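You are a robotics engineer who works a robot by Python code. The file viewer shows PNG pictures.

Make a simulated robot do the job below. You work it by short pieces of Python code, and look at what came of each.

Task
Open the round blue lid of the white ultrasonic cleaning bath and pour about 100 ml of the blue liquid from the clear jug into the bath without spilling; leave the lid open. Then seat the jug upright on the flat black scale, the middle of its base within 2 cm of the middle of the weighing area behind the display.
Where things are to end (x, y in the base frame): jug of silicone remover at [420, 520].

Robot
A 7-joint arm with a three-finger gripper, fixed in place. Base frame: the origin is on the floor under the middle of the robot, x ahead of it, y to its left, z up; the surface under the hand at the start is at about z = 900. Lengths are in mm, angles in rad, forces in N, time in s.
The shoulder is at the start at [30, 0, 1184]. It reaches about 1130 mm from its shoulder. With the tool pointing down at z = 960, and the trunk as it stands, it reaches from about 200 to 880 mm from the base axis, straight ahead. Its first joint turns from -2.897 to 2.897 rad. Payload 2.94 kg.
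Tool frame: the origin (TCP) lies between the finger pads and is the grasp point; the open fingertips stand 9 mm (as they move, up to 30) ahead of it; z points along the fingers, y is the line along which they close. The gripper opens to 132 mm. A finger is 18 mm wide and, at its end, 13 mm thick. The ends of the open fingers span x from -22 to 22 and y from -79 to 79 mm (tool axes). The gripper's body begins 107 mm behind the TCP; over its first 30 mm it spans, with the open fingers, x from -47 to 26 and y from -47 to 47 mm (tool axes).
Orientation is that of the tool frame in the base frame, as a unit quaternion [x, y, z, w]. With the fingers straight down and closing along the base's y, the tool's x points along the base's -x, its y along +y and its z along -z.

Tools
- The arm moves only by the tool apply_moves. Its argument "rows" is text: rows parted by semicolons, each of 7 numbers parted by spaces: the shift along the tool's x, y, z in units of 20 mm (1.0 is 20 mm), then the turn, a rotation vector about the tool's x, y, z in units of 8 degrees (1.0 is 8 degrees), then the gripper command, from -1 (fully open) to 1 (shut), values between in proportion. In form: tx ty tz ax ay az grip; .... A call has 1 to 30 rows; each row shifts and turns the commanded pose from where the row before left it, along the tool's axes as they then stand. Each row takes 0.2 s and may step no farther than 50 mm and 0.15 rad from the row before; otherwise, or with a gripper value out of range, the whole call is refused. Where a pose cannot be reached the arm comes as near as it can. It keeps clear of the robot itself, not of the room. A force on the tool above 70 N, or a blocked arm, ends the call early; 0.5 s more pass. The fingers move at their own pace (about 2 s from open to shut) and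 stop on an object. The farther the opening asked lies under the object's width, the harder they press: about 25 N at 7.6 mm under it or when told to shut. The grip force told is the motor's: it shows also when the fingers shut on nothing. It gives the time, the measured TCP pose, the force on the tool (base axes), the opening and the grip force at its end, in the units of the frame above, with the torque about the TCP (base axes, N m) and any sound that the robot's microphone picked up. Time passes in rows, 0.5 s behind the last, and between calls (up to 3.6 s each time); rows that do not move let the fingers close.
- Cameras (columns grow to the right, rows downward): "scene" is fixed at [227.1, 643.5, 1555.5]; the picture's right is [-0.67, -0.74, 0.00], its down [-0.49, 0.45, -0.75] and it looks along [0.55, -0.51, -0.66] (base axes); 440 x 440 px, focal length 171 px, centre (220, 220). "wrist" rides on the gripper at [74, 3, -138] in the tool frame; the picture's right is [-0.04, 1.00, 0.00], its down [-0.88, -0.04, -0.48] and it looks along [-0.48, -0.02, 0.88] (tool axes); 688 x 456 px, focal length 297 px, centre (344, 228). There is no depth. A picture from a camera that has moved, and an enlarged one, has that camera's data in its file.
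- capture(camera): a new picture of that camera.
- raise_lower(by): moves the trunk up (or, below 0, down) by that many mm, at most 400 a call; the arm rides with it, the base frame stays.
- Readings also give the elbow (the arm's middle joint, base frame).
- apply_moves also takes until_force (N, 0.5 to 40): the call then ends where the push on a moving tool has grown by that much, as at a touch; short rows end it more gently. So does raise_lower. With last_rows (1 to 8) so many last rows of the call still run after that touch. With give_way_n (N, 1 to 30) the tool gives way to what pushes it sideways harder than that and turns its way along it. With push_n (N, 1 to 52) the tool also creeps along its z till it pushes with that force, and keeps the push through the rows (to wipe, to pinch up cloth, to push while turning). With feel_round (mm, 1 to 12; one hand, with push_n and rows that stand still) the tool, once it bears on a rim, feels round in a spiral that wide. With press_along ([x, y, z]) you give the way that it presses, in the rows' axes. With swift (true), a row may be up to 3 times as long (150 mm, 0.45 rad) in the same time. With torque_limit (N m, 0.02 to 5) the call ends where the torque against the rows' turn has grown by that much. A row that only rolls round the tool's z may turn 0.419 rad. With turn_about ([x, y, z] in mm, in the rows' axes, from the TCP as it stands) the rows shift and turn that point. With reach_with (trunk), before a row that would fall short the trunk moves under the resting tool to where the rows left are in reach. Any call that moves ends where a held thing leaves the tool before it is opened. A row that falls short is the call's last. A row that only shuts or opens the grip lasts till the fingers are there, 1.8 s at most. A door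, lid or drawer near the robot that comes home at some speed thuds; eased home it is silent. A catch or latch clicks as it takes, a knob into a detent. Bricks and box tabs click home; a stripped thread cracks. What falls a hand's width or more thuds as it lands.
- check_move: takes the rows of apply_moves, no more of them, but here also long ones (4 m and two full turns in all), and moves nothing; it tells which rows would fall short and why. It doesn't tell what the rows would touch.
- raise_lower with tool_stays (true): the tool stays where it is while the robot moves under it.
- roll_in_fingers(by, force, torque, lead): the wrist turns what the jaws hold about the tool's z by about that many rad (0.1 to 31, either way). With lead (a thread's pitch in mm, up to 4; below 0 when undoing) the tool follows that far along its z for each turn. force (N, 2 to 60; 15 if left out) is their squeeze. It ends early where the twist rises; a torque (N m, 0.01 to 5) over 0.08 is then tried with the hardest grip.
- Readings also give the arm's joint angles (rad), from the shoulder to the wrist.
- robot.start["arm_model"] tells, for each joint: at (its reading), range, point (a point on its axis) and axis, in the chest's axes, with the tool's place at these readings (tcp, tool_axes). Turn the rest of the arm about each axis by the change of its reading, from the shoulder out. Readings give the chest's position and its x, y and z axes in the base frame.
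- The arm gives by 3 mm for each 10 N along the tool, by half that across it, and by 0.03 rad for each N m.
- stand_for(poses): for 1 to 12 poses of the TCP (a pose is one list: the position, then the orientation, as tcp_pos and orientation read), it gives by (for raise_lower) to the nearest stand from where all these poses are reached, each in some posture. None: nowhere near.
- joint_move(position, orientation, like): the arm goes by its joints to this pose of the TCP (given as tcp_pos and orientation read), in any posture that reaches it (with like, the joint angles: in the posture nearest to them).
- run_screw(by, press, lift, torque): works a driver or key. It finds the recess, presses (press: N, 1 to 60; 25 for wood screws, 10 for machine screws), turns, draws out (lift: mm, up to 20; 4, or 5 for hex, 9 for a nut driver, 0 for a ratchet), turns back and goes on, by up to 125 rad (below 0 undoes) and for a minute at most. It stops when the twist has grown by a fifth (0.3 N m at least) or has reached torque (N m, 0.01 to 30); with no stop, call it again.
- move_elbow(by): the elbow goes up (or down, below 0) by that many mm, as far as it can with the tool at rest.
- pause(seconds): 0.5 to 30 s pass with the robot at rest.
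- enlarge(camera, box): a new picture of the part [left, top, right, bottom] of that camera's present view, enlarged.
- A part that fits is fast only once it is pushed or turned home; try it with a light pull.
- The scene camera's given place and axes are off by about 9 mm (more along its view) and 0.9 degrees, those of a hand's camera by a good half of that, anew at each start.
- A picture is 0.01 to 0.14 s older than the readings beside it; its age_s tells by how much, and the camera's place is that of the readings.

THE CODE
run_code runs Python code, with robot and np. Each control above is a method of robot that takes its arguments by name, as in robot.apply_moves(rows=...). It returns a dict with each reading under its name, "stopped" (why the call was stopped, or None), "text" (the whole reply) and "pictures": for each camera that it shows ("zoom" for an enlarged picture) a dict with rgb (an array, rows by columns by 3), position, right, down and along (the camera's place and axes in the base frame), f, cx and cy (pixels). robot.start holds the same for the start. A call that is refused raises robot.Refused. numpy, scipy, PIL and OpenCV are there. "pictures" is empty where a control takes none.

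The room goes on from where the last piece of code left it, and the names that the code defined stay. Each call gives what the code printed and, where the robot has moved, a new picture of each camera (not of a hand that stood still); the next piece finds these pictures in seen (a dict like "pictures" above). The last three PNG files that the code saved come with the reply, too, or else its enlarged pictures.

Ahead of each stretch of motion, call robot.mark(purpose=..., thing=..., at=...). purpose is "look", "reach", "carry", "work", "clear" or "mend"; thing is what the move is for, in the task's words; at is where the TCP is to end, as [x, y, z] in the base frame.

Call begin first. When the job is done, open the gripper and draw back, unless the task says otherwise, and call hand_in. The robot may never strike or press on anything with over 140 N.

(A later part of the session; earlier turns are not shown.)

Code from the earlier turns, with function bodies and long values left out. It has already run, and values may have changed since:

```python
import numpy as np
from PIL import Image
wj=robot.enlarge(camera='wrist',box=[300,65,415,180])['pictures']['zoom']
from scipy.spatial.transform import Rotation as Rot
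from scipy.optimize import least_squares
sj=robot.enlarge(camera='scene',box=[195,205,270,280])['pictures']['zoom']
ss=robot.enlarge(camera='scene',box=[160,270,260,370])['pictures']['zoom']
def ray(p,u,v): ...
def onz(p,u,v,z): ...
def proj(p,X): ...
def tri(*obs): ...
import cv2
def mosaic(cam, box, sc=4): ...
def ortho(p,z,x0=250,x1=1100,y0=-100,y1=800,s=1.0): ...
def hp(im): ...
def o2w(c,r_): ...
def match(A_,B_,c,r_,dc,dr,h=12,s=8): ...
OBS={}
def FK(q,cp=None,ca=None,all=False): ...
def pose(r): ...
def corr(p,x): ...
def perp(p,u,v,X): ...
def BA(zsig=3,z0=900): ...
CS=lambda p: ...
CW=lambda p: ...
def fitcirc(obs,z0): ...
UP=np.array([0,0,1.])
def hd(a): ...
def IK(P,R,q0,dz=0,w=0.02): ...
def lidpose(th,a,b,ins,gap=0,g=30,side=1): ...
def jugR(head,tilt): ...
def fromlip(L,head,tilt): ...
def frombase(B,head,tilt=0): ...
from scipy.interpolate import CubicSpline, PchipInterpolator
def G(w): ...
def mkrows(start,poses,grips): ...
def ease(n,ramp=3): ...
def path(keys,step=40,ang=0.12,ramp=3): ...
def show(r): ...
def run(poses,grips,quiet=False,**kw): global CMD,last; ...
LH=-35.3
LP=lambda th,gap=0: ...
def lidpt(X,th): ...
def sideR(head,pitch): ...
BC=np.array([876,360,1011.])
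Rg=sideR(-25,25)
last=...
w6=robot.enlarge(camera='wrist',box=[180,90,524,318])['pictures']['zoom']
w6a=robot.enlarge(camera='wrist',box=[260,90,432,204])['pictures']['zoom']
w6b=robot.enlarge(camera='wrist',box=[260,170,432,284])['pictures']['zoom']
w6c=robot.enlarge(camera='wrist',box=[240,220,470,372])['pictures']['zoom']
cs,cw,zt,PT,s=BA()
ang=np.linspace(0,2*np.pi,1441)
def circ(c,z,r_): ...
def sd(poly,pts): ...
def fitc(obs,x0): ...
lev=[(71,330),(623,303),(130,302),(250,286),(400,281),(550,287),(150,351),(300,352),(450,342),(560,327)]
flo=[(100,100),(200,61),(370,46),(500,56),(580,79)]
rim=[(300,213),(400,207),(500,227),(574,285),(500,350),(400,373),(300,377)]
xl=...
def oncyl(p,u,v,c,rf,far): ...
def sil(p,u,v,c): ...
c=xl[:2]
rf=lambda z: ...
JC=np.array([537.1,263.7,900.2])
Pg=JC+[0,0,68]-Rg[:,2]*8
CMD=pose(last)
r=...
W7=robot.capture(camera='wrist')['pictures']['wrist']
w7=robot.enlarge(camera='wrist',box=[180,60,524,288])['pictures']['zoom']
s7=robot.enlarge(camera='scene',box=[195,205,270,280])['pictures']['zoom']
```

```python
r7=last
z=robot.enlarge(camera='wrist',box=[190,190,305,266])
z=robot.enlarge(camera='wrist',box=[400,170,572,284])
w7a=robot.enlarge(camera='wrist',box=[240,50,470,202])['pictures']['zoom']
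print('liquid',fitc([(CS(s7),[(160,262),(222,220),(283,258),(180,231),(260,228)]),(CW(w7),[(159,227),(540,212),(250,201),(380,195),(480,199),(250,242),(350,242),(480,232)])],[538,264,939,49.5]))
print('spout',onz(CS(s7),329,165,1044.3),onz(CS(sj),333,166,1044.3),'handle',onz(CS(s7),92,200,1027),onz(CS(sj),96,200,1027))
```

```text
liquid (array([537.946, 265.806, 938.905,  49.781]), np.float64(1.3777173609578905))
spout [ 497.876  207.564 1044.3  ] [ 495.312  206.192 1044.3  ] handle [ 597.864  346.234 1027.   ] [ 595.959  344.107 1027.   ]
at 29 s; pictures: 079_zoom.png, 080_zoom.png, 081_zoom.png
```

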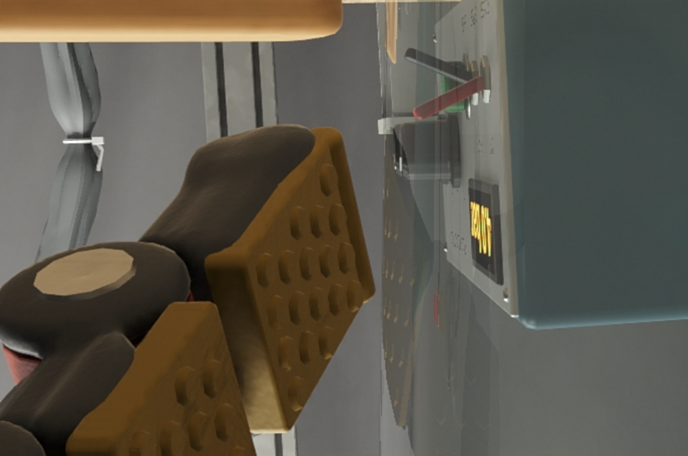

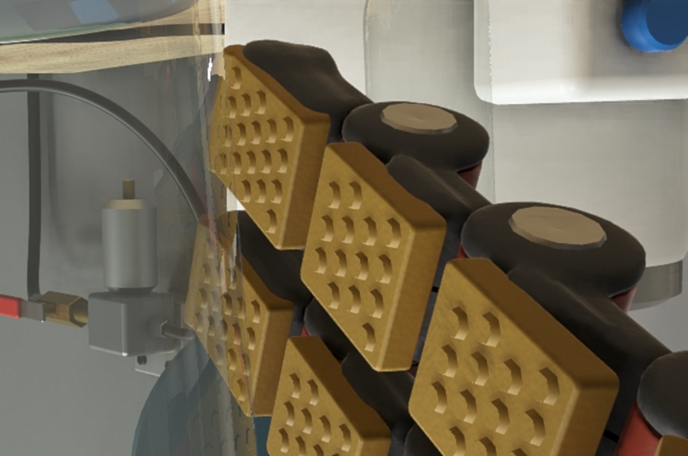

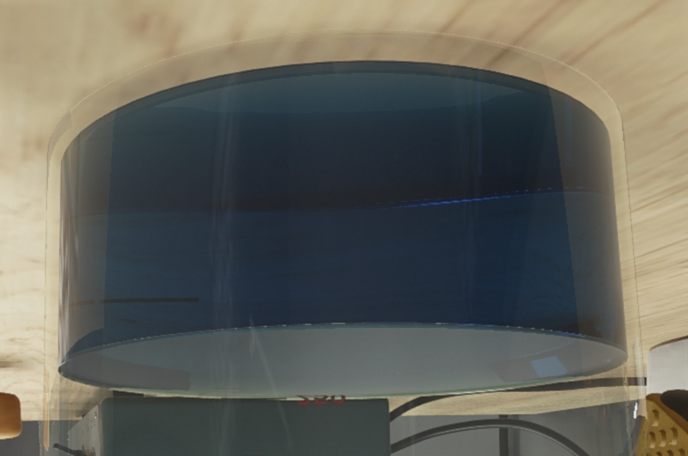

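```python
P7,R7=pose(r7)
def ontoolx(p,u,v,x,PR):
    o,d=ray(p,u,v);o=PR[1].T@(o-PR[0]);d=PR[1].T@d;return o+d*(x-o[0])/d[0]
for uv in [(204,236),(175,268),(133,315),(111,326),(189,244)]: print('thumb',ontoolx(CW(W7),*uv,11,(P7,R7)))
for uv in [(503,201),(537,227),(590,268),(620,280)]: print('fing',ontoolx(CW(W7),*uv,24,(P7,R7)))
print('tip',ontoolx(CW(W7),247,212,9,(P7,R7)),ontoolx(CW(W7),456,182,22,(P7,R7)))
def box(x0,x1,y0,y1,z0,z1,s=4):
    g=np.meshgrid(*[np.linspace(a_,b_,max(2,int((b_-a_)/s)+1)) for a_,b_ in ((x0,x1),(y0,y1),(z0,z1))],indexing='ij');X=np.stack(g,-1).reshape(-1,3)
    m=(np.isclose(X[:,0],x0)|np.isclose(X[:,0],x1)|np.isclose(X[:,1],y0)|np.isclose(X[:,1],y1)|np.isclose(X[:,2],z0)|np.isclose(X[:,2],z1));return X[m]
thumb=np.vstack([box(-9,9,-72,-58,-5,18),box(-11,11,-81,-58,-82,-5)]+[box(-10,10,y-10,y+10,z_-10,z_+10) for y,z_ in zip(np.linspace(-70,-35,6),np.linspace(-72,-115,6))])
body=np.vstack([box(-47,26,-47,47,-190,-107),box(-62,-47,-25,25,-160,-107)])
def bathdist(X):
    rr=np.linalg.norm(X[:,:2]-BC[:2],axis=1)
    d1=np.hypot(np.maximum(rr-71,0),np.maximum(X[:,2]-1013,0))+np.minimum(np.maximum(rr-71,X[:,2]-1013),0)
    d2=np.hypot(np.maximum(rr-76,0),np.maximum(X[:,2]-1000,0))
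    u=(X-BC)@hd(LH);v=(X-BC)@hd(LH+90)
    d3=np.sqrt(np.maximum(np.abs(u+85)-25,0)**2+np.maximum(np.abs(v)-50,0)**2+np.maximum(X[:,2]-962,0)**2)
    return min(d1.min(),d2.min(),d3.min())
aa=np.linspace(-np.pi,np.pi,73)
jugpts=np.array([[ (50+(9.3+12.5*max(0,1-abs(t)/0.6))*h/145)*np.cos(t),(50+(9.3+12.5*max(0,1-abs(t)/0.6))*h/145)*np.sin(t),h] for t in aa for h in np.linspace(0,145,30)])
JC=np.array([538.3,265.6,900.2]);JH=-125.2;RJ0=jugR(JH,0)
gP=RJ0.T@(P7-JC);gR=RJ0.T@R7;LIP=np.array([71.4,0,144.])
BC=np.array([875.3,359.7,0])
def clear(L,head,tilt):
    P,R=fromlip(L,head,tilt);RJ=jugR(head,tilt)
    return [round(bathdist(X),1) for X in (thumb@R.T+P,body@R.T+P,(jugpts-LIP)@RJ.T+L)]
for tilt in (20,40,55,60,65,70,75):
    out=[]
    for d,lat in ((25,0),(35,0),(25,15),(25,-15),(60,0)):
        for zl in range(1020,1150,2):
            if min(clear(BC-hd(-30)*d+hd(60)*lat+[0,0,zl],-30,tilt))>9:break
        out.append(zl)
    print(tilt,out)
# volume model
hh=np.arange(4.25,145,0.5);ri=48.1+(hh-4)*0.0655
def vol(n,c):
    # volume of the jug's inside with n.X<c (jug frame)
    s=np.hypot(n[0],n[1]);t=np.clip((c-n[2]*hh)/max(s,1e-9)/ri,-1,1)
    return (ri**2*(np.pi/2+np.arcsin(t)+t*np.sqrt(1-t*t))).sum()*0.5/1000
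for tilt in range(54,82,2):
    n=jugR(0,tilt).T@UP;print(tilt,[round(vol(n,n@np.array(p)),0) for p in ([69.5,0,145],[57.3,0,145],[56,0,118])])
```

```text
thumb [ 11.    -69.186 -16.298]
thumb [ 11.    -70.417 -41.489]
thumb [ 11.    -71.454 -66.844]
thumb [ 11.    -75.597 -71.3  ]
thumb [ 11.    -73.196 -23.181]
fing [ 24.     67.496 -18.219]
fing [ 24.     68.703 -42.126]
fing [ 24.     69.805 -67.326]
fing [ 24.     73.83  -73.085]
tip [  9.    -57.457  12.965] [22.    57.478 12.543]
20 [1118, 1106, 1116, 1116, 1104]
40 [1094, 1092, 1094, 1094, 1066]
55 [1078, 1070, 1078, 1074, 1030]
60 [1070, 1064, 1072, 1068, 1028]
65 [1064, 1060, 1068, 1062, 1026]
70 [1058, 1056, 1062, 1056, 1026]
75 [1054, 1052, 1058, 1052, 1024]
54 [np.float64(382.0), np.float64(519.0), np.float64(321.0)]
56 [np.float64(336.0), np.float64(473.0), np.float64(289.0)]
58 [np.float64(292.0), np.float64(428.0), np.float64(259.0)]
60 [np.float64(250.0), np.float64(384.0), np.float64(230.0)]
62 [np.float64(211.0), np.float64(341.0), np.float64(203.0)]
64 [np.float64(174.0), np.float64(300.0), np.float64(177.0)]
66 [np.float64(140.0), np.float64(260.0), np.float64(153.0)]
68 [np.float64(109.0), np.float64(223.0), np.float64(130.0)]
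70 [np.float64(82.0), np.float64(187.0), np.float64(108.0)]
72 [np.float64(57.0), np.float64(154.0), np.float64(88.0)]
74 [np.float64(36.0), np.float64(123.0), np.float64(70.0)]
76 [np.float64(20.0), np.float64(95.0), np.float64(53.0)]
78 [np.float64(8.0), np.float64(69.0), np.float64(38.0)]
80 [np.float64(1.0), np.float64(45.0), np.float64(24.0)]
at 29 s; pictures: none, as the robot has not moved
```

```python
PH=-30
TL=[0,20,40,55,60,65,70,75]
fd=PchipInterpolator(TL,[95,68,45,35,34,34,34,34]);fz=PchipInterpolator(TL,[1128,1113,1092,1070,1064,1059,1055,1052])
lipat=lambda t: BC-hd(PH)*float(fd(t))-hd(PH+90)*4+[0,0,float(fz(t))]
PP=lambda t: fromlip(lipat(t),PH,t)
print([(t,clear(lipat(t),PH,t)) for t in range(0,76,5)])
CMD=pose(last)
lift=frombase(JC+[3,4,60],JH)
mid=frombase(np.array([640,358,980.]),-77)
print(robot.check_move(rows=mkrows(CMD,[lift,mid,PP(0),PP(30),PP(55),PP(74)],1))['text'])
robot.mark(purpose='carry',thing='clear jug',at=PP(0)[0].round().tolist())
r=run(path([CMD,lift],step=16,ramp=2),1)
w8a=robot.enlarge(camera='wrist',box=[240,50,470,202])['pictures']['zoom']
s8=robot.enlarge(camera='scene',box=[195,195,270,270])['pictures']['zoom']
```

```text
[(0, [np.float64(35.3), np.float64(98.5), np.float64(22.6)]), (5, [np.float64(32.0), np.float64(95.2), np.float64(23.7)]), (10, [np.float64(28.3), np.float64(92.1), np.float64(26.5)]), (15, [np.float64(25.1), np.float64(89.1), np.float64(30.3)]), (20, [np.float64(22.4), np.float64(86.3), np.float64(34.9)]), (25, [np.float64(20.1), np.float64(83.5), np.float64(39.6)]), (30, [np.float64(18.2), np.float64(80.7), np.float64(44.0)]), (35, [np.float64(16.7), np.float64(77.8), np.float64(43.0)]), (40, [np.float64(15.6), np.float64(74.8), np.float64(41.9)]), (45, [np.float64(14.3), np.float64(71.0), np.float64(39.9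)]), (50, [np.float64(12.1), np.float64(66.2), np.float64(37.1)]), (55, [np.float64(10.5), np.float64(61.8), np.float64(34.9)]), (60, [np.float64(9.9), np.float64(58.2), np.float64(33.8)]), (65, [np.float64(9.9), np.float64(55.0), np.float64(33.4)]), (70, [np.float64(10.0), np.float64(52.1), np.float64(33.6)]), (75, [np.float64(11.2), np.float64(49.5), np.float64(34.4)])]
every row is in reach
clock: 30.3
tcp_pos: [532.2, 271.9, 1030.7]
orientation: [0.182, 0.825, -0.118, 0.521]
force: [0.6, 0.4, -4.2]
ft_torque: [0.0, 0.0, 0.03]
grip_width: 116.4
finger_force: 24.7
joint angles: [-0.923, 0.328, 0.501, 1.913, 1.564, -1.087, -0.445]
elbow: [189.9, 212.9, 1513.0]
joints allow a turn about the tool's z of: [3.665, -2.618]
trunk travel left (down, up): [-244.0, 296.0]
chest position: [4.1, 4.9, 1178.9]
chest axes: [[1.0, 0.0, -0.0036], [0.0, 1.0, -0.0041], [0.0036, 0.0041, 1.0]]
err [-0.9  2.2 -0.9] [-0.099  0.283  0.029]
at 30 s; pictures: scene, wrist, 084_zoom.png, 085_zoom.png
```

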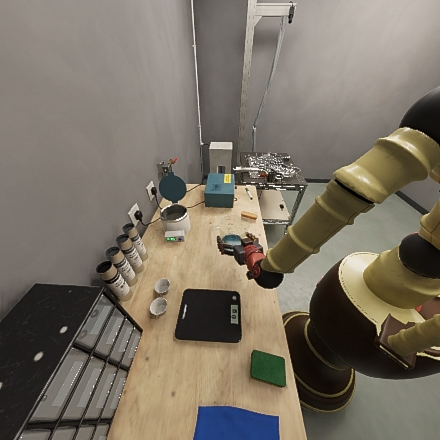

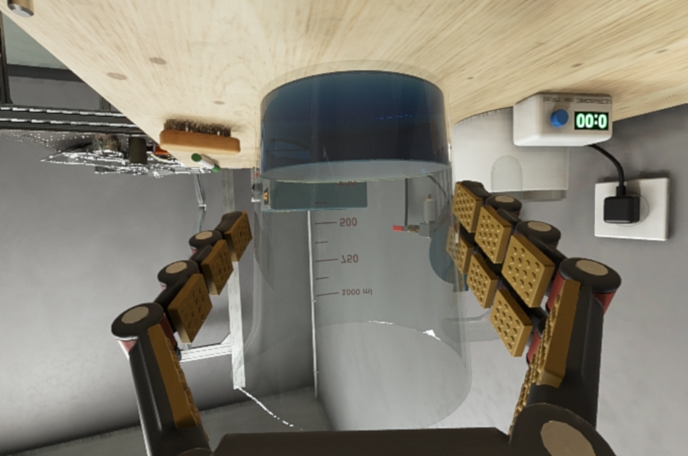

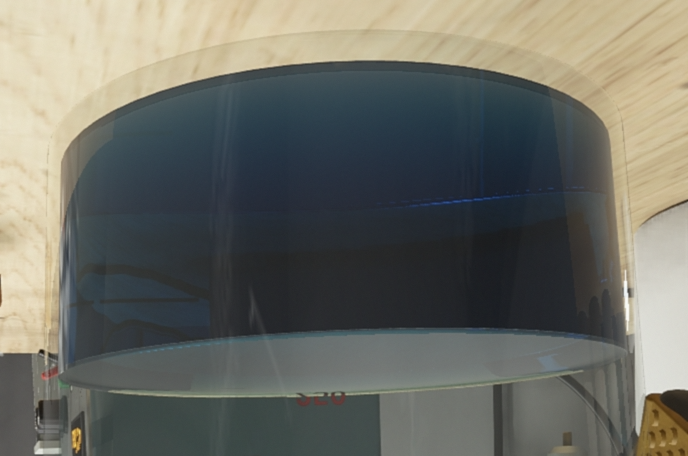

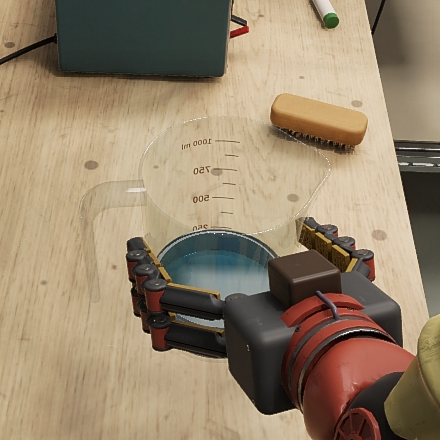

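```python
r8=last
CMD=pose(last)
ps=path([CMD,mid,PP(0),PP(10),PP(20),PP(30),PP(40)],step=26,ang=0.095,ramp=4)
print(len(ps))
assert len(ps)<=30
print([round(min(bathdist(X@R.T+P) for X in (thumb,body,(jugpts-gP)@gR)),0) for P,R in ps])
robot.mark(purpose='carry',thing='clear jug',at=PP(40)[0].round().tolist())
r=run(ps,1)
s9=robot.enlarge(camera='scene',box=[130,165,220,255])['pictures']['zoom']
w9=robot.enlarge(camera='wrist',box=[60,40,480,318])['pictures']['zoom']
```

```text
29
[np.float64(190.0), np.float64(184.0), np.float64(174.0), np.float64(161.0), np.float64(147.0), np.float64(133.0), np.float64(120.0), np.float64(106.0), np.float64(94.0), np.float64(81.0), np.float64(69.0), np.float64(57.0), np.float64(45.0), np.float64(34.0), np.float64(27.0), np.float64(24.0), np.float64(23.0), np.float64(22.0), np.float64(22.0), np.float64(22.0), np.float64(25.0), np.float64(26.0), np.float64(23.0), np.float64(21.0), np.float64(19.0), np.float64(17.0), np.float64(16.0), np.float64(16.0), np.float64(16.0)]
clock: 36.5
tcp_pos: [747.9, 419.8, 1082.5]
orientation: [-0.292, 0.724, 0.551, 0.293]
force: [-0.8, -0.9, -3.9]
ft_torque: [-0.04, -0.01, 0.02]
grip_width: 115.8
finger_force: 24.6
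joint angles: [-0.225, 0.833, 0.202, 1.321, -1.494, -1.183, 1.501]
elbow: [399.7, 83.5, 1409.5]
joints allow a turn about the tool's z of: [1.396, -4.712]
trunk travel left (down, up): [-244.0, 296.0]
chest position: [7.5, 3.3, 1179.2]
chest axes: [[1.0, 0.0, -0.0068], [0.0, 1.0, -0.003], [0.0068, 0.003, 1.0]]
err [ 1.651 -1.985  3.206] [ 0.191 -0.389  0.159]
at 37 s; pictures: scene, wrist, 088_zoom.png, 089_zoom.png
```

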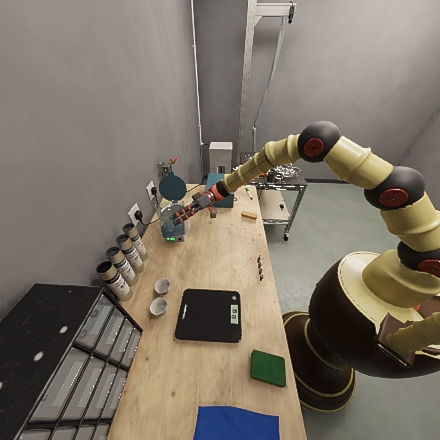

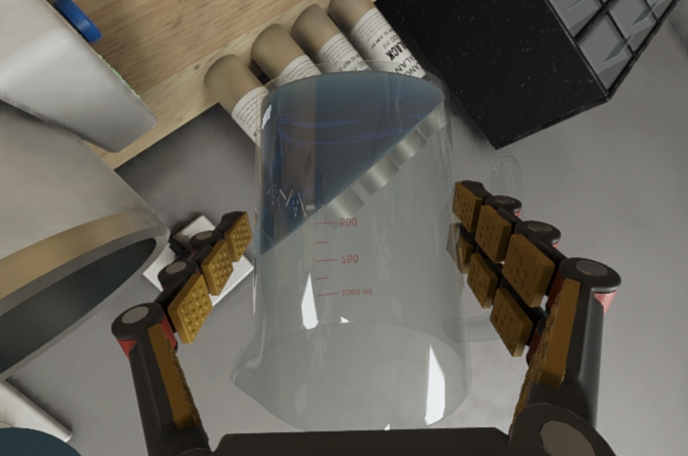

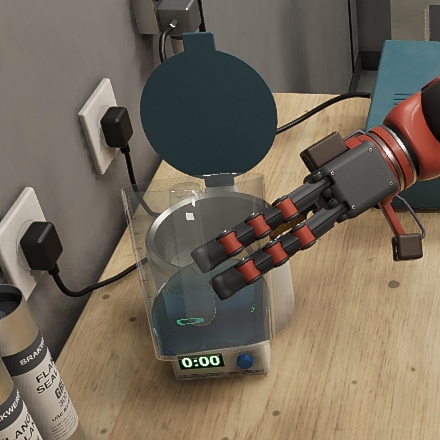

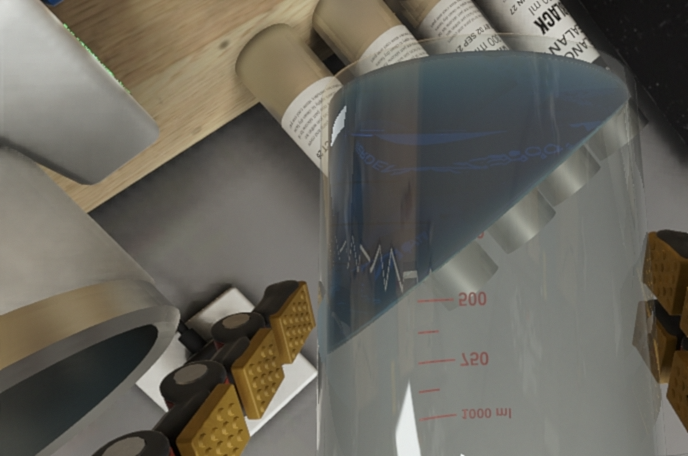

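```python
from scipy.optimize import brentq
def jugpose(r):
    P,R=pose(r);RJ=R@gR.T;return P-RJ@gP,RJ
def surf(V,RJ):
    n=RJ.T@UP;c=brentq(lambda c:vol(n,c)-V,-80,200)
    t=np.linspace(-np.pi,np.pi,361);k=n[0]*np.cos(t)+n[1]*np.sin(t)
    h=(c-k*(48.1-4*0.0655))/(n[2]+0.0655*k);r_=48.1+(h-4)*0.0655
    X=np.stack([r_*np.cos(t),r_*np.sin(t),h],1);return X[(h>=4)&(h<=145)]
def overlay(p,pc,r,Vs,name):
    B,RJ=jugpose(r);im=np.ascontiguousarray(p['rgb']).copy()
    def dots(X,col,st=1):
        X=X[(X-pc['position'])@pc['along']>5]
        for u,v in proj(pc,X)[::st]:
            if 0<=u<im.shape[1] and 0<=v<im.shape[0]: cv2.circle(im,(int(u),int(v)),1,col,-1)
    for h,r_ in ((0,50),(4,48.1),(145,59.3)): dots(circ((0,0),h,r_)@RJ.T+B,(255,255,0),16)
    dots(np.array([B+RJ@LIP]),(255,0,255))
    dots(circ(BC,1012,70),(0,255,0),16);dots(circ(BC,1010,62),(0,255,0),16)
    for V,col in zip(Vs,[(255,0,0),(0,255,255)]): dots(surf(V,RJ)@RJ.T+B,col,4)
    Image.fromarray(im).save(name)
    print('lip',B+RJ@LIP,'tilt',np.degrees(np.arccos(RJ[2,2])))
r9=last
M9=mosaic('wrist',[0,0,688,456],2)
overlay(M9,CW(M9),last,[258],'o1.png');overlay(s9,CS(s9),last,[258],'o2.png')
```

```text
lip [ 836.011  376.952 1095.661] tilt 39.75915456337346
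lip [ 836.011  376.952 1095.661] tilt 39.75915456337346
at 37 s; pictures: o1.png, o2.png
```

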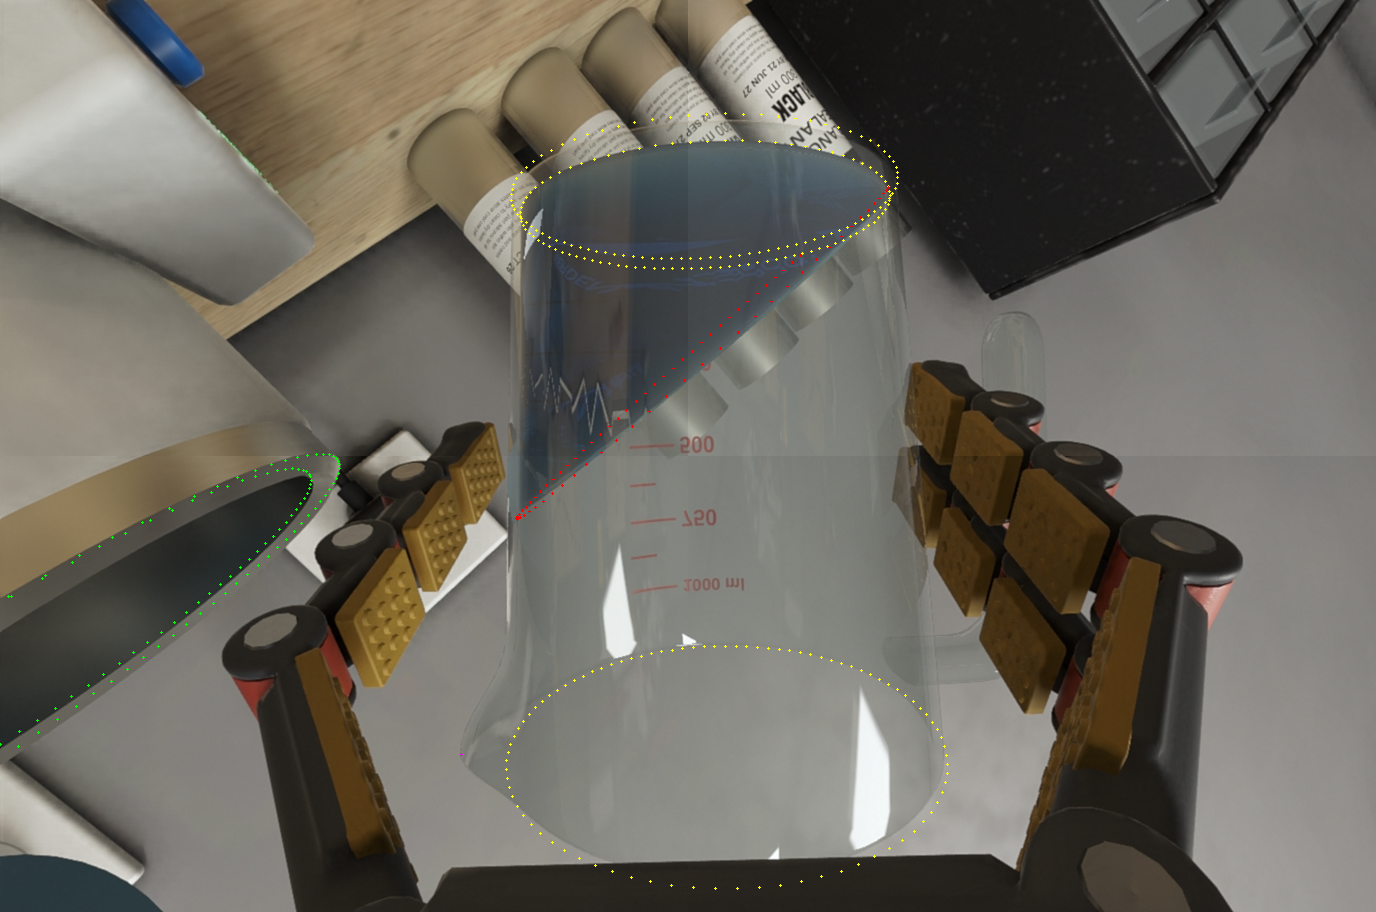

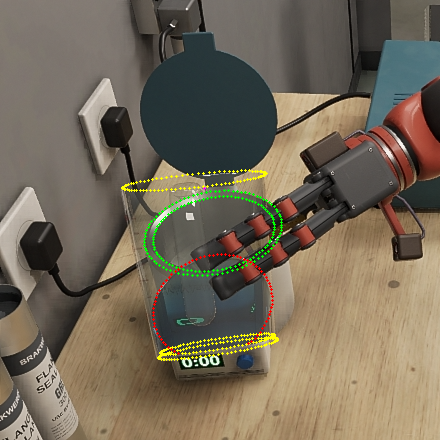

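```python
robot.mark(purpose='work',thing='blue liquid from the clear jug into the bath',at=PP(66)[0].round().tolist())
def tiltto(t0,t1,n,ramp=2):
    global CMD
    CMD=pose(last);dP=CMD[0]-PP(t0)[0];dR=Rot.from_matrix(CMD[1]@PP(t0)[1].T).as_rotvec()
    ps=[(PP(t0+(t1-t0)*u)[0]+dP*(1-u),Rot.from_rotvec(dR*(1-u)).as_matrix()@PP(t0+(t1-t0)*u)[1]) for u in ease(n,ramp)]
    r=run(ps,1,quiet=True);show(r);return r
r=tiltto(40,55,10,3)
r=robot.pause(seconds=3);last=r;print(r['text']);F55=r.get('mean force')
w10=robot.enlarge(camera='wrist',box=[0,50,560,420])['pictures']['zoom']
M10=mosaic('wrist',[0,0,688,456],2)
overlay(M10,CW(M10),last,[258,158],'o1.png');r10=last
```

```text
{'stopped': None, 'clock': 39.6, 'tcp_pos': [752.7, 417.3, 1083.7], 'force': [0.4, 0.6, -4.2], 'ft_torque': [-0.07, -0.07, -0.02], 'grip_width': 115.8, 'finger_force': 24.2, 'joint angles': [-0.209, 0.902, 0.187, 1.272, -1.454, -1.293, 1.716], 'elbow': [415.5, 83.2, 1385.4]}
clock: 43.0
tcp_pos: [752.8, 417.3, 1083.6]
orientation: [-0.206, 0.719, 0.625, 0.225]
force: [-0.4, 0.1, -4.0]
mean force: [-0.01, -0.04, -4.38]
ft_torque: [-0.06, -0.07, -0.03]
grip_width: 115.8
finger_force: 24.3
joint angles: [-0.209, 0.904, 0.187, 1.272, -1.454, -1.293, 1.716]
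elbow: [415.5, 83.2, 1385.4]
trunk travel left (down, up): [-244.0, 296.0]
chest position: [7.8, 3.3, 1179.2]
chest axes: [[1.0, 0.0, -0.0071], [0.0, 1.0, -0.0029], [0.0071, 0.0029, 1.0]]
lip [ 840.793  374.145 1070.66 ] tilt 54.92723159021767
at 43 s; pictures: scene, wrist, o1.png
```

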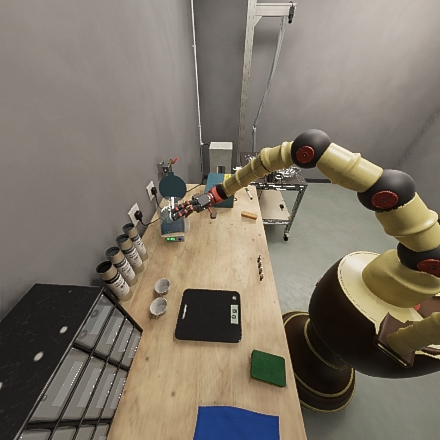

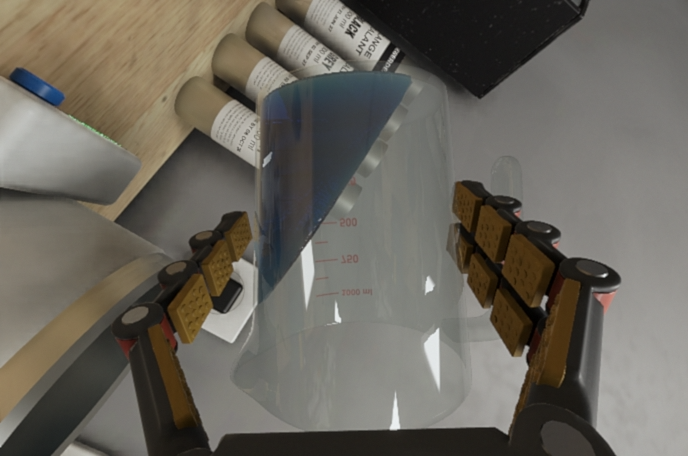

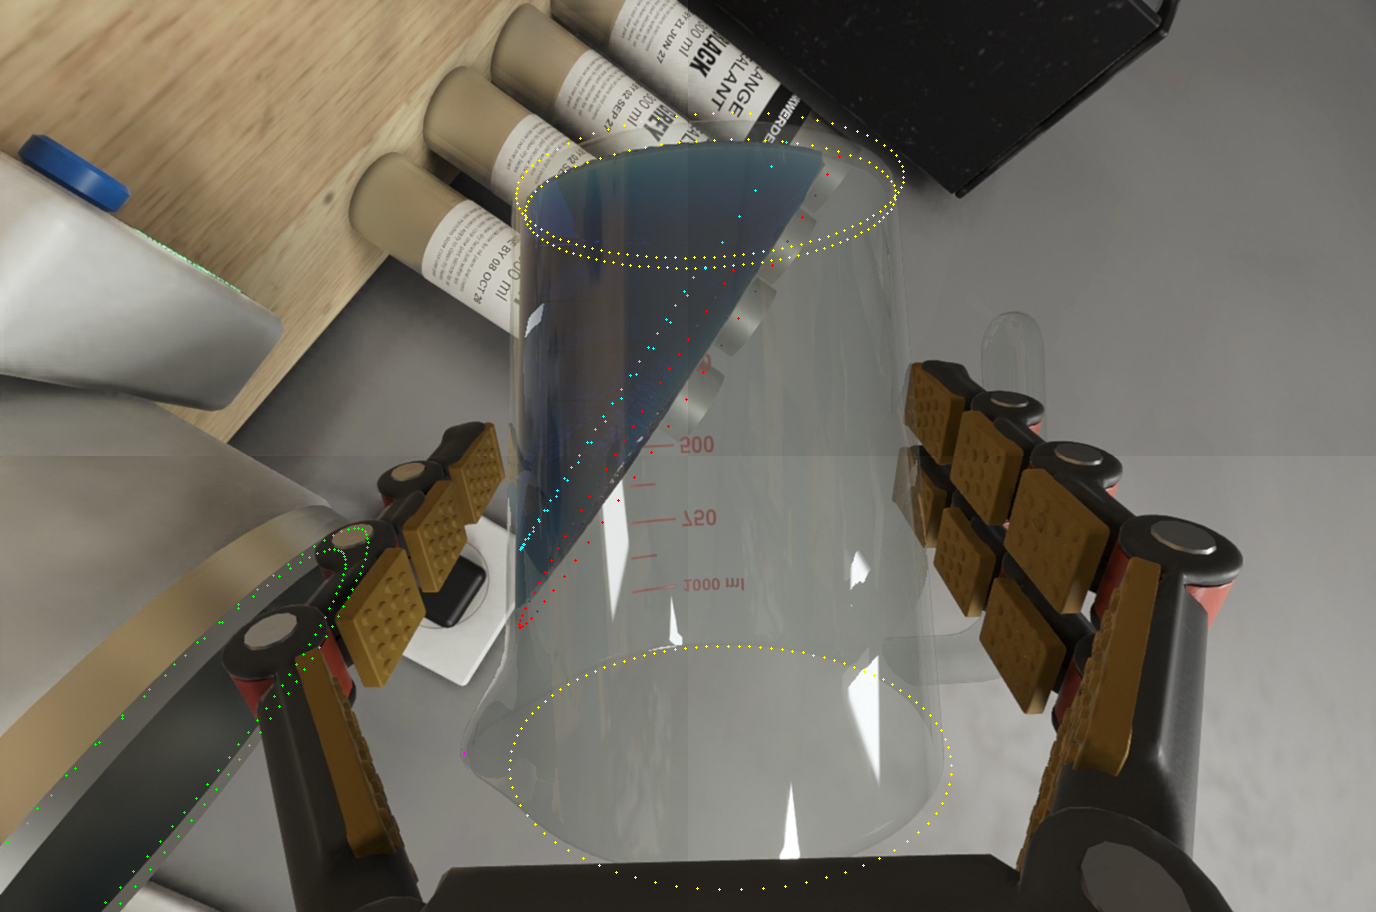

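```python
def camjug(p,x):
    q=dict(p);Rc=Rot.from_rotvec(x[3:6]).as_matrix()
    q['position']=Rc@(CJ0[0]-[0,0,70])+[0,0,70]+x[:3];q['right'],q['down'],q['along']=(Rc@CJ0[1]).T;return q
B,RJ=jugpose(r9);pc=CW(M9);CJ0=(RJ.T@(pc['position']-B),RJ.T@np.stack([pc['right'],pc['down'],pc['along']],1))
def hull(uv): return cv2.convexHull(uv.astype(np.float32)).reshape(-1,2)
M10=mosaic('wrist',[200,40,500,440],3)
im=M10['rgb'].astype(float);Image.fromarray(np.clip((im-110)*1.8+128,0,255).astype(np.uint8)).save('m.png')
```

```text
at 43 s; pictures: m.png
```

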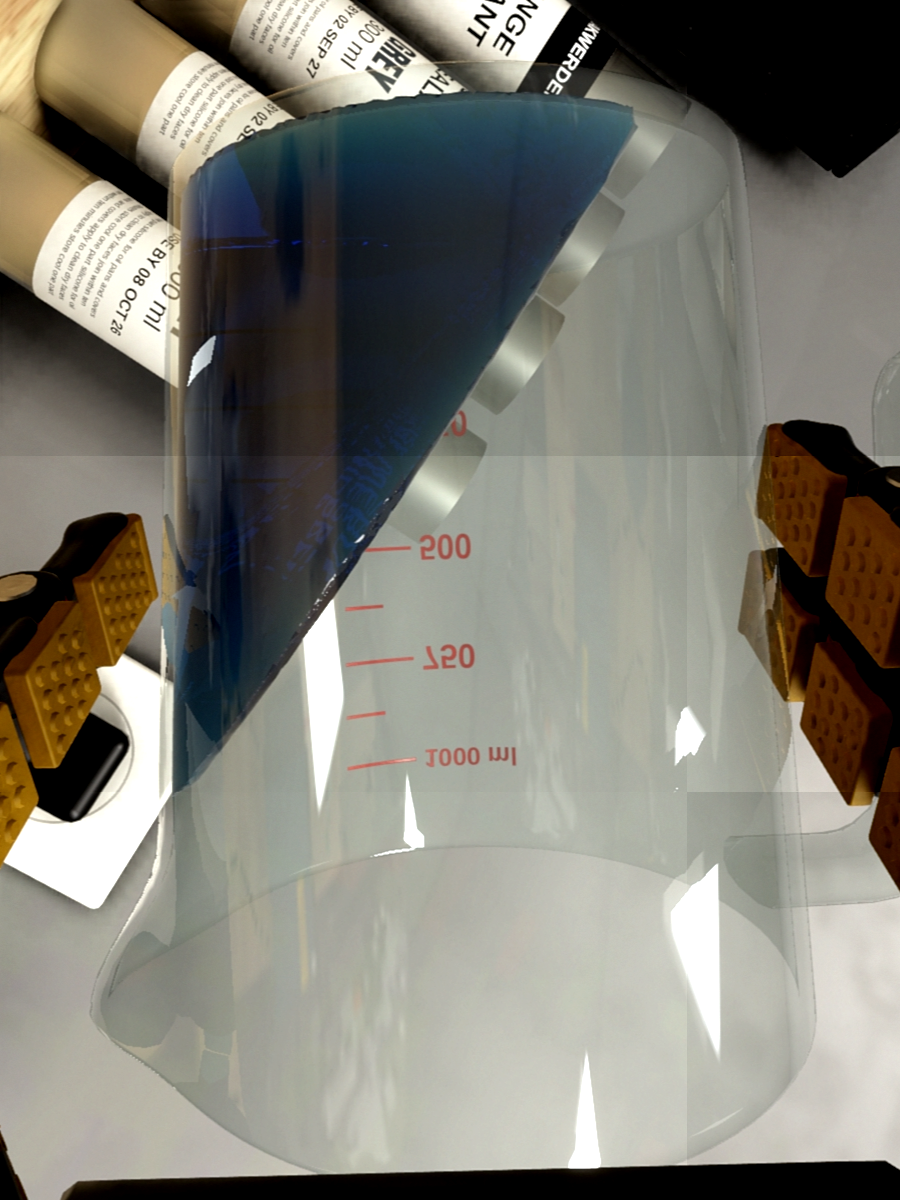

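```python
outl=[(170,200),(167,400),(163,600),(161,760),(744,180),(754,300),(764,410),(803,830),(812,960),(480,62),(380,68),(600,70)]
rimp=[(300,875),(380,855),(480,846),(600,858),(680,885),(200,1110),(300,1165),(700,1155),(780,1105),(817,1025)]
flop=[(230,147),(300,117),(400,97),(500,93),(600,101),(728,170)]
def res(x):
    q=camjug(M10,x)
    return np.r_[sd(hull(proj(q,np.vstack([circ((0,0),1,50),circ((0,0),145,59.3)]))),outl),sd(proj(q,circ((0,0),145,59)),rimp),sd(proj(q,circ((0,0),4,48.1)),flop),x[:3]/2,x[3:5]/0.02,x[5]/0.005]
s=least_squares(res,np.full(6,1e-3),jac=lambda x:np.stack([(res(x+e)-res(x-e))/(2*e.sum()) for e in np.diag([.1,.1,.1,.001,.001,.001])],1));XJ=s.x;print(XJ,s.fun.round(1))
def RJof(p):
    pc=CW(p);q=camjug(p,XJ)
    return np.stack([pc['right'],pc['down'],pc['along']],1)@np.stack([q['right'],q['down'],q['along']],0)
def fitV(p,pts):
    q=camjug(p,XJ);RJ=RJof(p)
    def res(x):
        R2=RJ@Rot.from_euler('y',x[1],degrees=True).as_matrix()
        return sd(hull(proj(q,np.vstack([surf(x[0],R2),[[48,0,4]]]))),pts)
    s=least_squares(res,[200,0],jac=lambda x:np.stack([(res(x+e)-res(x-e))/(2*e.sum()) for e in np.diag([1,.2])],1))
    return dict(V=s.x[0].round(1),dtilt=s.x[1].round(2),res=np.abs(s.fun).max().round(1),tilt=np.degrees(np.arccos(RJ[2,2])).round(2))
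print(fitV(M10,[(610,172),(572,232),(533,293),(470,390),(400,496),(333,600),(280,677),(220,752)]))
print(fitV(w9,[(600,127),(538,184),(489,224),(435,268),(380,313),(345,339)]))
```

```text
[ 0.03  -1.561  0.463 -0.006 -0.003 -0.   ] [ 0.5 -0.  -1.5 -1.5  0.5  0.8  0.2 -2.8 -0.7  1.1 -1.1  0.9 -5.3 -3.1 -1.8  0.2  4.3 -1.5  2.7  0.4 -3.4 -2.7  1.3 -0.5 -0.7  0.9  0.8  1.9  0.  -0.8  0.2
 -0.3 -0.1 -0. ]
{'V': np.float64(252.8), 'dtilt': np.float64(-0.26), 'res': np.float64(2.4), 'tilt': np.float64(54.94)}
{'V': np.float64(266.2), 'dtilt': np.float64(-2.03), 'res': np.float64(1.2), 'tilt': np.float64(39.92)}
at 43 s; pictures: none, as the robot has not moved
```

```python
def autoedge(p,V0=200):
    q=camjug(p,XJ);RJ=RJof(p);n=RJ.T@UP
    g=cv2.GaussianBlur(p['rgb'][...,0].astype(np.float32),(0,0),1.0)
    v0=int(proj(q,np.array([0,0,45.]))[1]);v1=int(proj(q,np.array([50,0,98.]))[1]);pts=[]
    for v in np.linspace(v0,v1,14).astype(int):
        u1=int(proj(q,np.array([-10,0,70.]))[0]);u0=int(proj(q,np.array([50,0,70.]))[0])
        row=np.log(g[v,u0:u1]+10);ref=np.median(row[-25:]);dark=np.percentile(row,5)
        idx=np.where(row<np.log((np.exp(ref)+np.exp(dark))/2))[0]
        if len(idx) and ref-dark>0.25: pts.append((u0+idx[-1]+1.0,v+0.5))
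    return pts
def look():
    p=robot.enlarge(camera='wrist',box=[220,60,420,360])['pictures']['zoom']
    pts=autoedge(p);q=camjug(p,XJ);RJ=RJof(p)
    Vs=[]
    for pt in pts:
        try: Vs.append(brentq(lambda V:sd(hull(proj(q,np.vstack([surf(V,RJ),[[48,0,4]]]))),[pt])[0],60,330,xtol=0.2))
        except Exception: pass
    print('V',np.round(Vs),'median',np.median(Vs).round(1),'tilt',np.degrees(np.arccos(RJ[2,2])).round(2))
    return p,np.median(Vs)
p,V=look()
r=tiltto(55,61.5,10,2)
wA=robot.enlarge(camera='wrist',box=[60,240,388,456])
p,V=look()
sA=robot.enlarge(camera='scene',box=[145,185,215,255])
```

```text
V [251. 251. 251. 253. 253. 251. 252. 245. 241. 249. 247. 246. 245. 247.] median 249.8 tilt 54.94
{'stopped': None, 'clock': 45.1, 'tcp_pos': [758.8, 415.4, 1086.5], 'force': [0.8, -0.9, -3.1], 'ft_torque': [-0.03, -0.02, 0.0], 'grip_width': 115.8, 'finger_force': 24.4, 'joint angles': [-0.202, 0.939, 0.176, 1.244, -1.429, -1.344, 1.81], 'elbow': [422.2, 77.8, 1372.7]}
V [247. 246. 249. 249. 250. 249. 247. 248. 233. 245. 231. 247. 246. 245.] median 247.1 tilt 61.23
at 47 s; pictures: scene, wrist, 114_zoom.png, 115_zoom.png, 116_zoom.png
```

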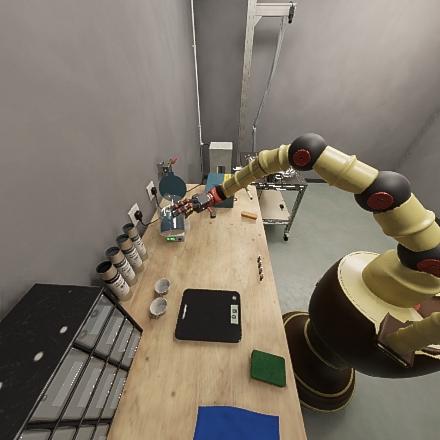

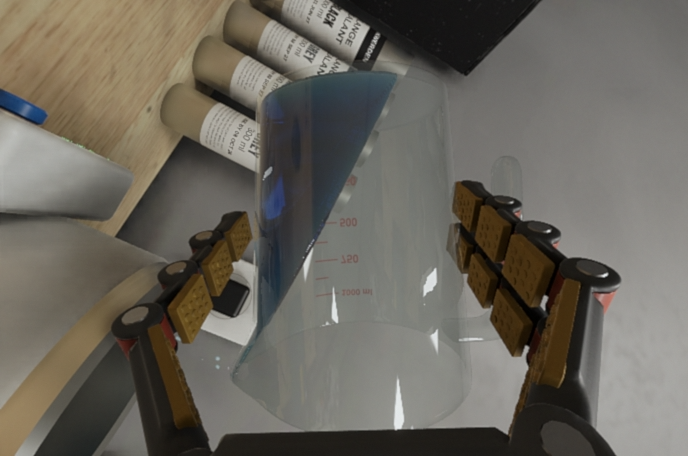

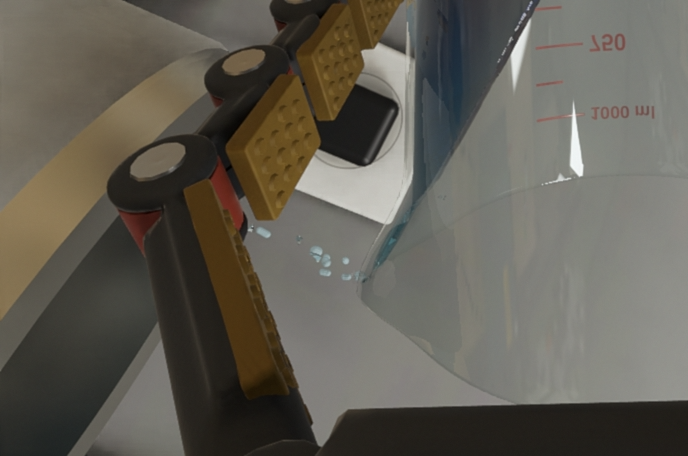

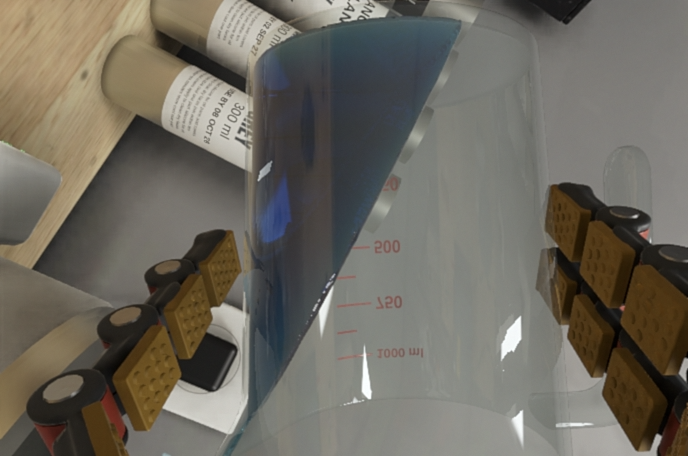

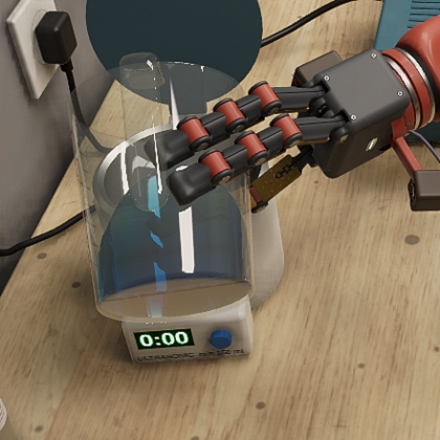

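```python
t=65.5;r=tiltto(61.5,t,10,2)
wS=robot.enlarge(camera='wrist',box=[0,200,388,456])['pictures']['zoom']
p,V=look();hist=[(r['clock'],V)]
for i in range(14):
    rate=(hist[-2][1]-hist[-1][1])/(hist[-1][0]-hist[-2][0]) if len(hist)>1 else 15
    print('t',t,'V',V,'rate',rate)
    if not np.isfinite(V) or V-0.5*max(rate,0)<=153: break
    if t<68.5 and (V-152)/max(rate,0.5)>2.0:
        r=tiltto(t,t+0.9,4,1);t+=0.9
    else:
        r=robot.pause(seconds=0.5);last=r
    p,V=look();hist.append((r['clock'],V))
pend=p
r=tiltto(t,55,6,2)
r=robot.pause(seconds=3);last=r;print(r['text'])
p,V=look()
Image.fromarray(wS['rgb']).save('a.png');Image.fromarray(pend['rgb']).save('b.png');Image.fromarray(p['rgb']).save('c.png')
```

```text
{'stopped': None, 'clock': 53.6, 'tcp_pos': [758.3, 413.4, 1089.4], 'force': [0.5, -0.3, -3.5], 'ft_torque': [-0.02, -0.03, 0.0], 'grip_width': 115.8, 'finger_force': 25.0, 'joint angles': [-0.201, 0.951, 0.175, 1.239, -1.407, -1.37, 1.868], 'elbow': [421.4, 81.9, 1369.0]}
V [196. 197. 195. 197. 200. 196. 191. 191. 191. 193. 193. 193. 193. 194.] median 193.5 tilt 65.7
t 65.5 V 193.48081461262427 rate 15
{'stopped': None, 'clock': 56.1, 'tcp_pos': [759.8, 413.4, 1088.9], 'force': [-0.4, 1.0, -4.1], 'ft_torque': [-0.05, -0.03, 0.0], 'grip_width': 115.8, 'finger_force': 25.0, 'joint angles': [-0.201, 0.958, 0.173, 1.232, -1.398, -1.381, 1.881], 'elbow': [425.5, 81.2, 1364.6]}
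V [199. 200. 199. 198. 198. 196. 190. 192. 194. 195. 180. 182. 194. 194.] median 194.7 tilt 66.64
t 66.4 V 194.72931048059417 rate -0.4993983471879574
{'stopped': None, 'clock': 58.2, 'tcp_pos': [760.1, 414.3, 1090.8], 'force': [-0.1, -0.1, -3.9], 'ft_torque': [-0.07, -0.02, 0.02], 'grip_width': 115.8, 'finger_force': 24.9, 'joint angles': [-0.201, 0.96, 0.171, 1.23, -1.396, -1.384, 1.897], 'elbow': [425.5, 81.2, 1364.6]}
V [169. 172. 171. 170. 166. 166. 165. 166. 167. 168. 157. 168. 167. 169.] median 167.6 tilt 67.56
t 67.30000000000001 V 167.62385233297715 rate 12.90736102267476
V [160. 160. 159. 158. 161. 157. 158. 159. 158. 158. 157. 156. 157. 158.] median 157.9 tilt 67.56
t 67.30000000000001 V 157.88488994009057 rate 6.086851495554132
V [155. 155. 154. 155. 156. 154. 153. 154. 155. 153. 154. 153. 152. 154.] median 154.1 tilt 67.56
t 67.30000000000001 V 154.14699999705329 rate 2.4919266286915254
{'stopped': None, 'clock': 63.9, 'tcp_pos': [755.8, 416.7, 1083.0], 'force': [0.1, -0.2, -3.6], 'ft_torque': [-0.03, -0.03, 0.01], 'grip_width': 115.8, 'finger_force': 24.6, 'joint angles': [-0.208, 0.908, 0.187, 1.262, -1.454, -1.295, 1.723], 'elbow': [411.9, 81.2, 1386.9]}
clock: 67.2
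tcp_pos: [755.9, 416.8, 1083.2]
orientation: [-0.206, 0.718, 0.626, 0.225]
force: [0.2, 0.4, -2.4]
mean force: [-0.03, 0.18, -3.0]
ft_torque: [-0.01, -0.03, -0.01]
grip_width: 115.8
finger_force: 24.3
joint angles: [-0.208, 0.908, 0.187, 1.262, -1.454, -1.295, 1.724]
elbow: [411.9, 81.2, 1386.9]
trunk travel left (down, up): [-244.0, 296.0]
chest position: [7.0, 2.7, 1179.0]
chest axes: [[1.0, 0.0, -0.0069], [0.0, 1.0, -0.0029], [0.0069, 0.0029, 1.0]]
V [156. 154. 154. 151. 153. 153. 154. 156. 157.] median 154.2 tilt 55.11
at 67 s; pictures: scene, wrist, a.png, b.png, c.png
```

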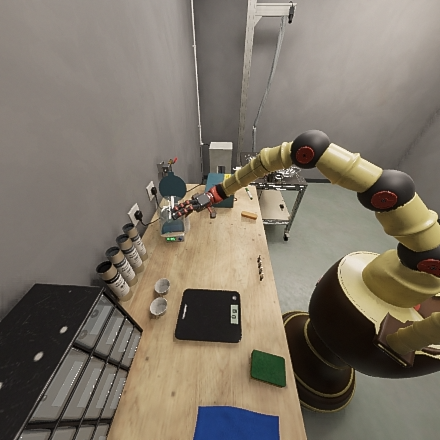

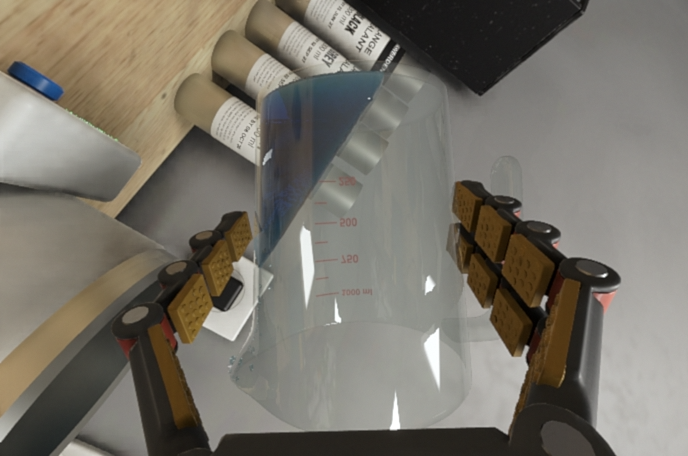

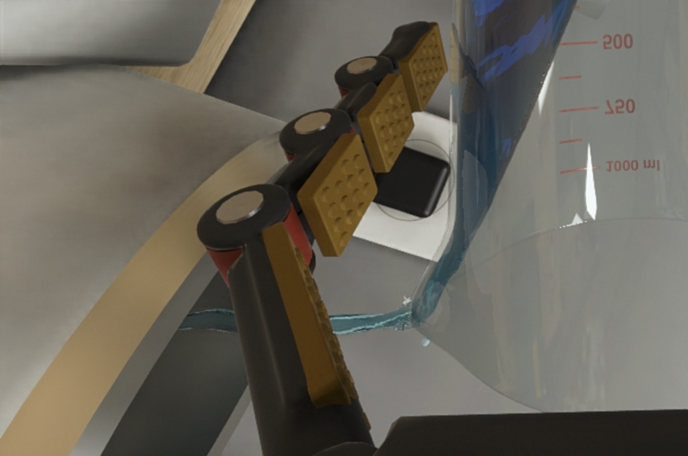

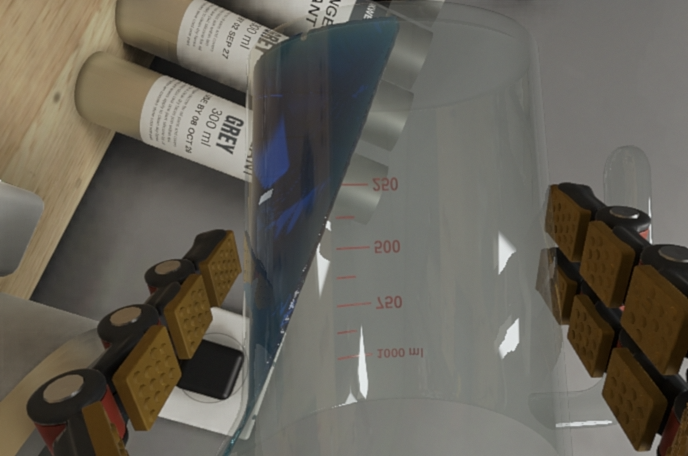

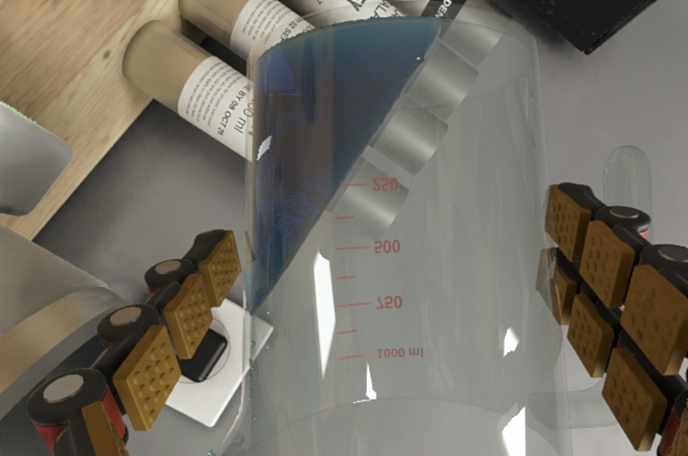

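```python
zs=PT['disp'][2];print('scale top',zs)
E={n:onz(CS(ss),*uv,zs) for n,uv in dict(back=(82,190),front=(356,205),far=(228,86),near=(212,311),dispback=(312,195),dispfront=(342,195)).items()}
for n in E:print(n,E[n])
cor=np.array([onz(CS(ss),*uv,zs) for uv in [(102,80),(352,92),(361,320),(60,303)]]);print(cor,cor.mean(0))
print('area middle',((cor[0]+cor[3])/2+E['dispback'])/2)
# jug in the tool, from the picture fit
P,R=pose(last);pw=robot.capture(camera='wrist')['pictures']['wrist']
def jugfrom(p):
    RJ=RJof(p);return CW(p)['position']-RJ@camjug(p,XJ)['position'],RJ
for rr_,pp in ((r9,M9),(r10,w10),(last,pw),(r8,w8a),(r7,W7)):
    P,R=pose(rr_);B,RJ=jugfrom(pp);print(RJ.T@(P-B)-gP,np.degrees(Rot.from_matrix(RJ.T@R@gR.T).as_rotvec()))
CMD=pose(last)
for h in (-50,-40,-30,-20):
    pl=frombase(np.array([420,520,zs]),h);ab=frombase(np.array([420,520,zs+25]),h)
    aw=(pl[0]-pl[1][:,2]*110+[0,0,30],pl[1])
    print(h,robot.check_move(rows=mkrows(CMD,[PP(30),PP(0),ab,pl,aw],1))['text'])
```

```text
scale top 918.4962743051901
back [482.904 592.839 918.496]
front [328.805 438.766 918.496]
far [470.462 451.051 918.496]
near [350.642 567.379 918.496]
dispback [357.265 459.332 918.496]
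dispfront [341.252 441.612 918.496]
[[549.586 530.582 918.496]
 [393.27  373.584 918.496]
 [275.173 492.053 918.496]
 [427.967 645.564 918.496]] [411.499 510.446 918.496]
area middle [423.021 523.703 918.496]
[ 0.032 -1.527  0.501] [-0.325 -0.15  -0.002]
[-1.051 -1.994  0.509] [-0.408 -0.011  0.114]
[ 0.309 -1.225 -0.26 ] [-0.456 -0.106  0.347]
[-1.123 -2.816 -0.585] [-0.471 -0.214  0.237]
[ 0.018 -0.935 -1.073] [-0.388 -0.037  0.246]
-50 every row is in reach
-40 every row is in reach
-30 every row is in reach
-20 every row is in reach
at 67 s; pictures: scene, wrist
```

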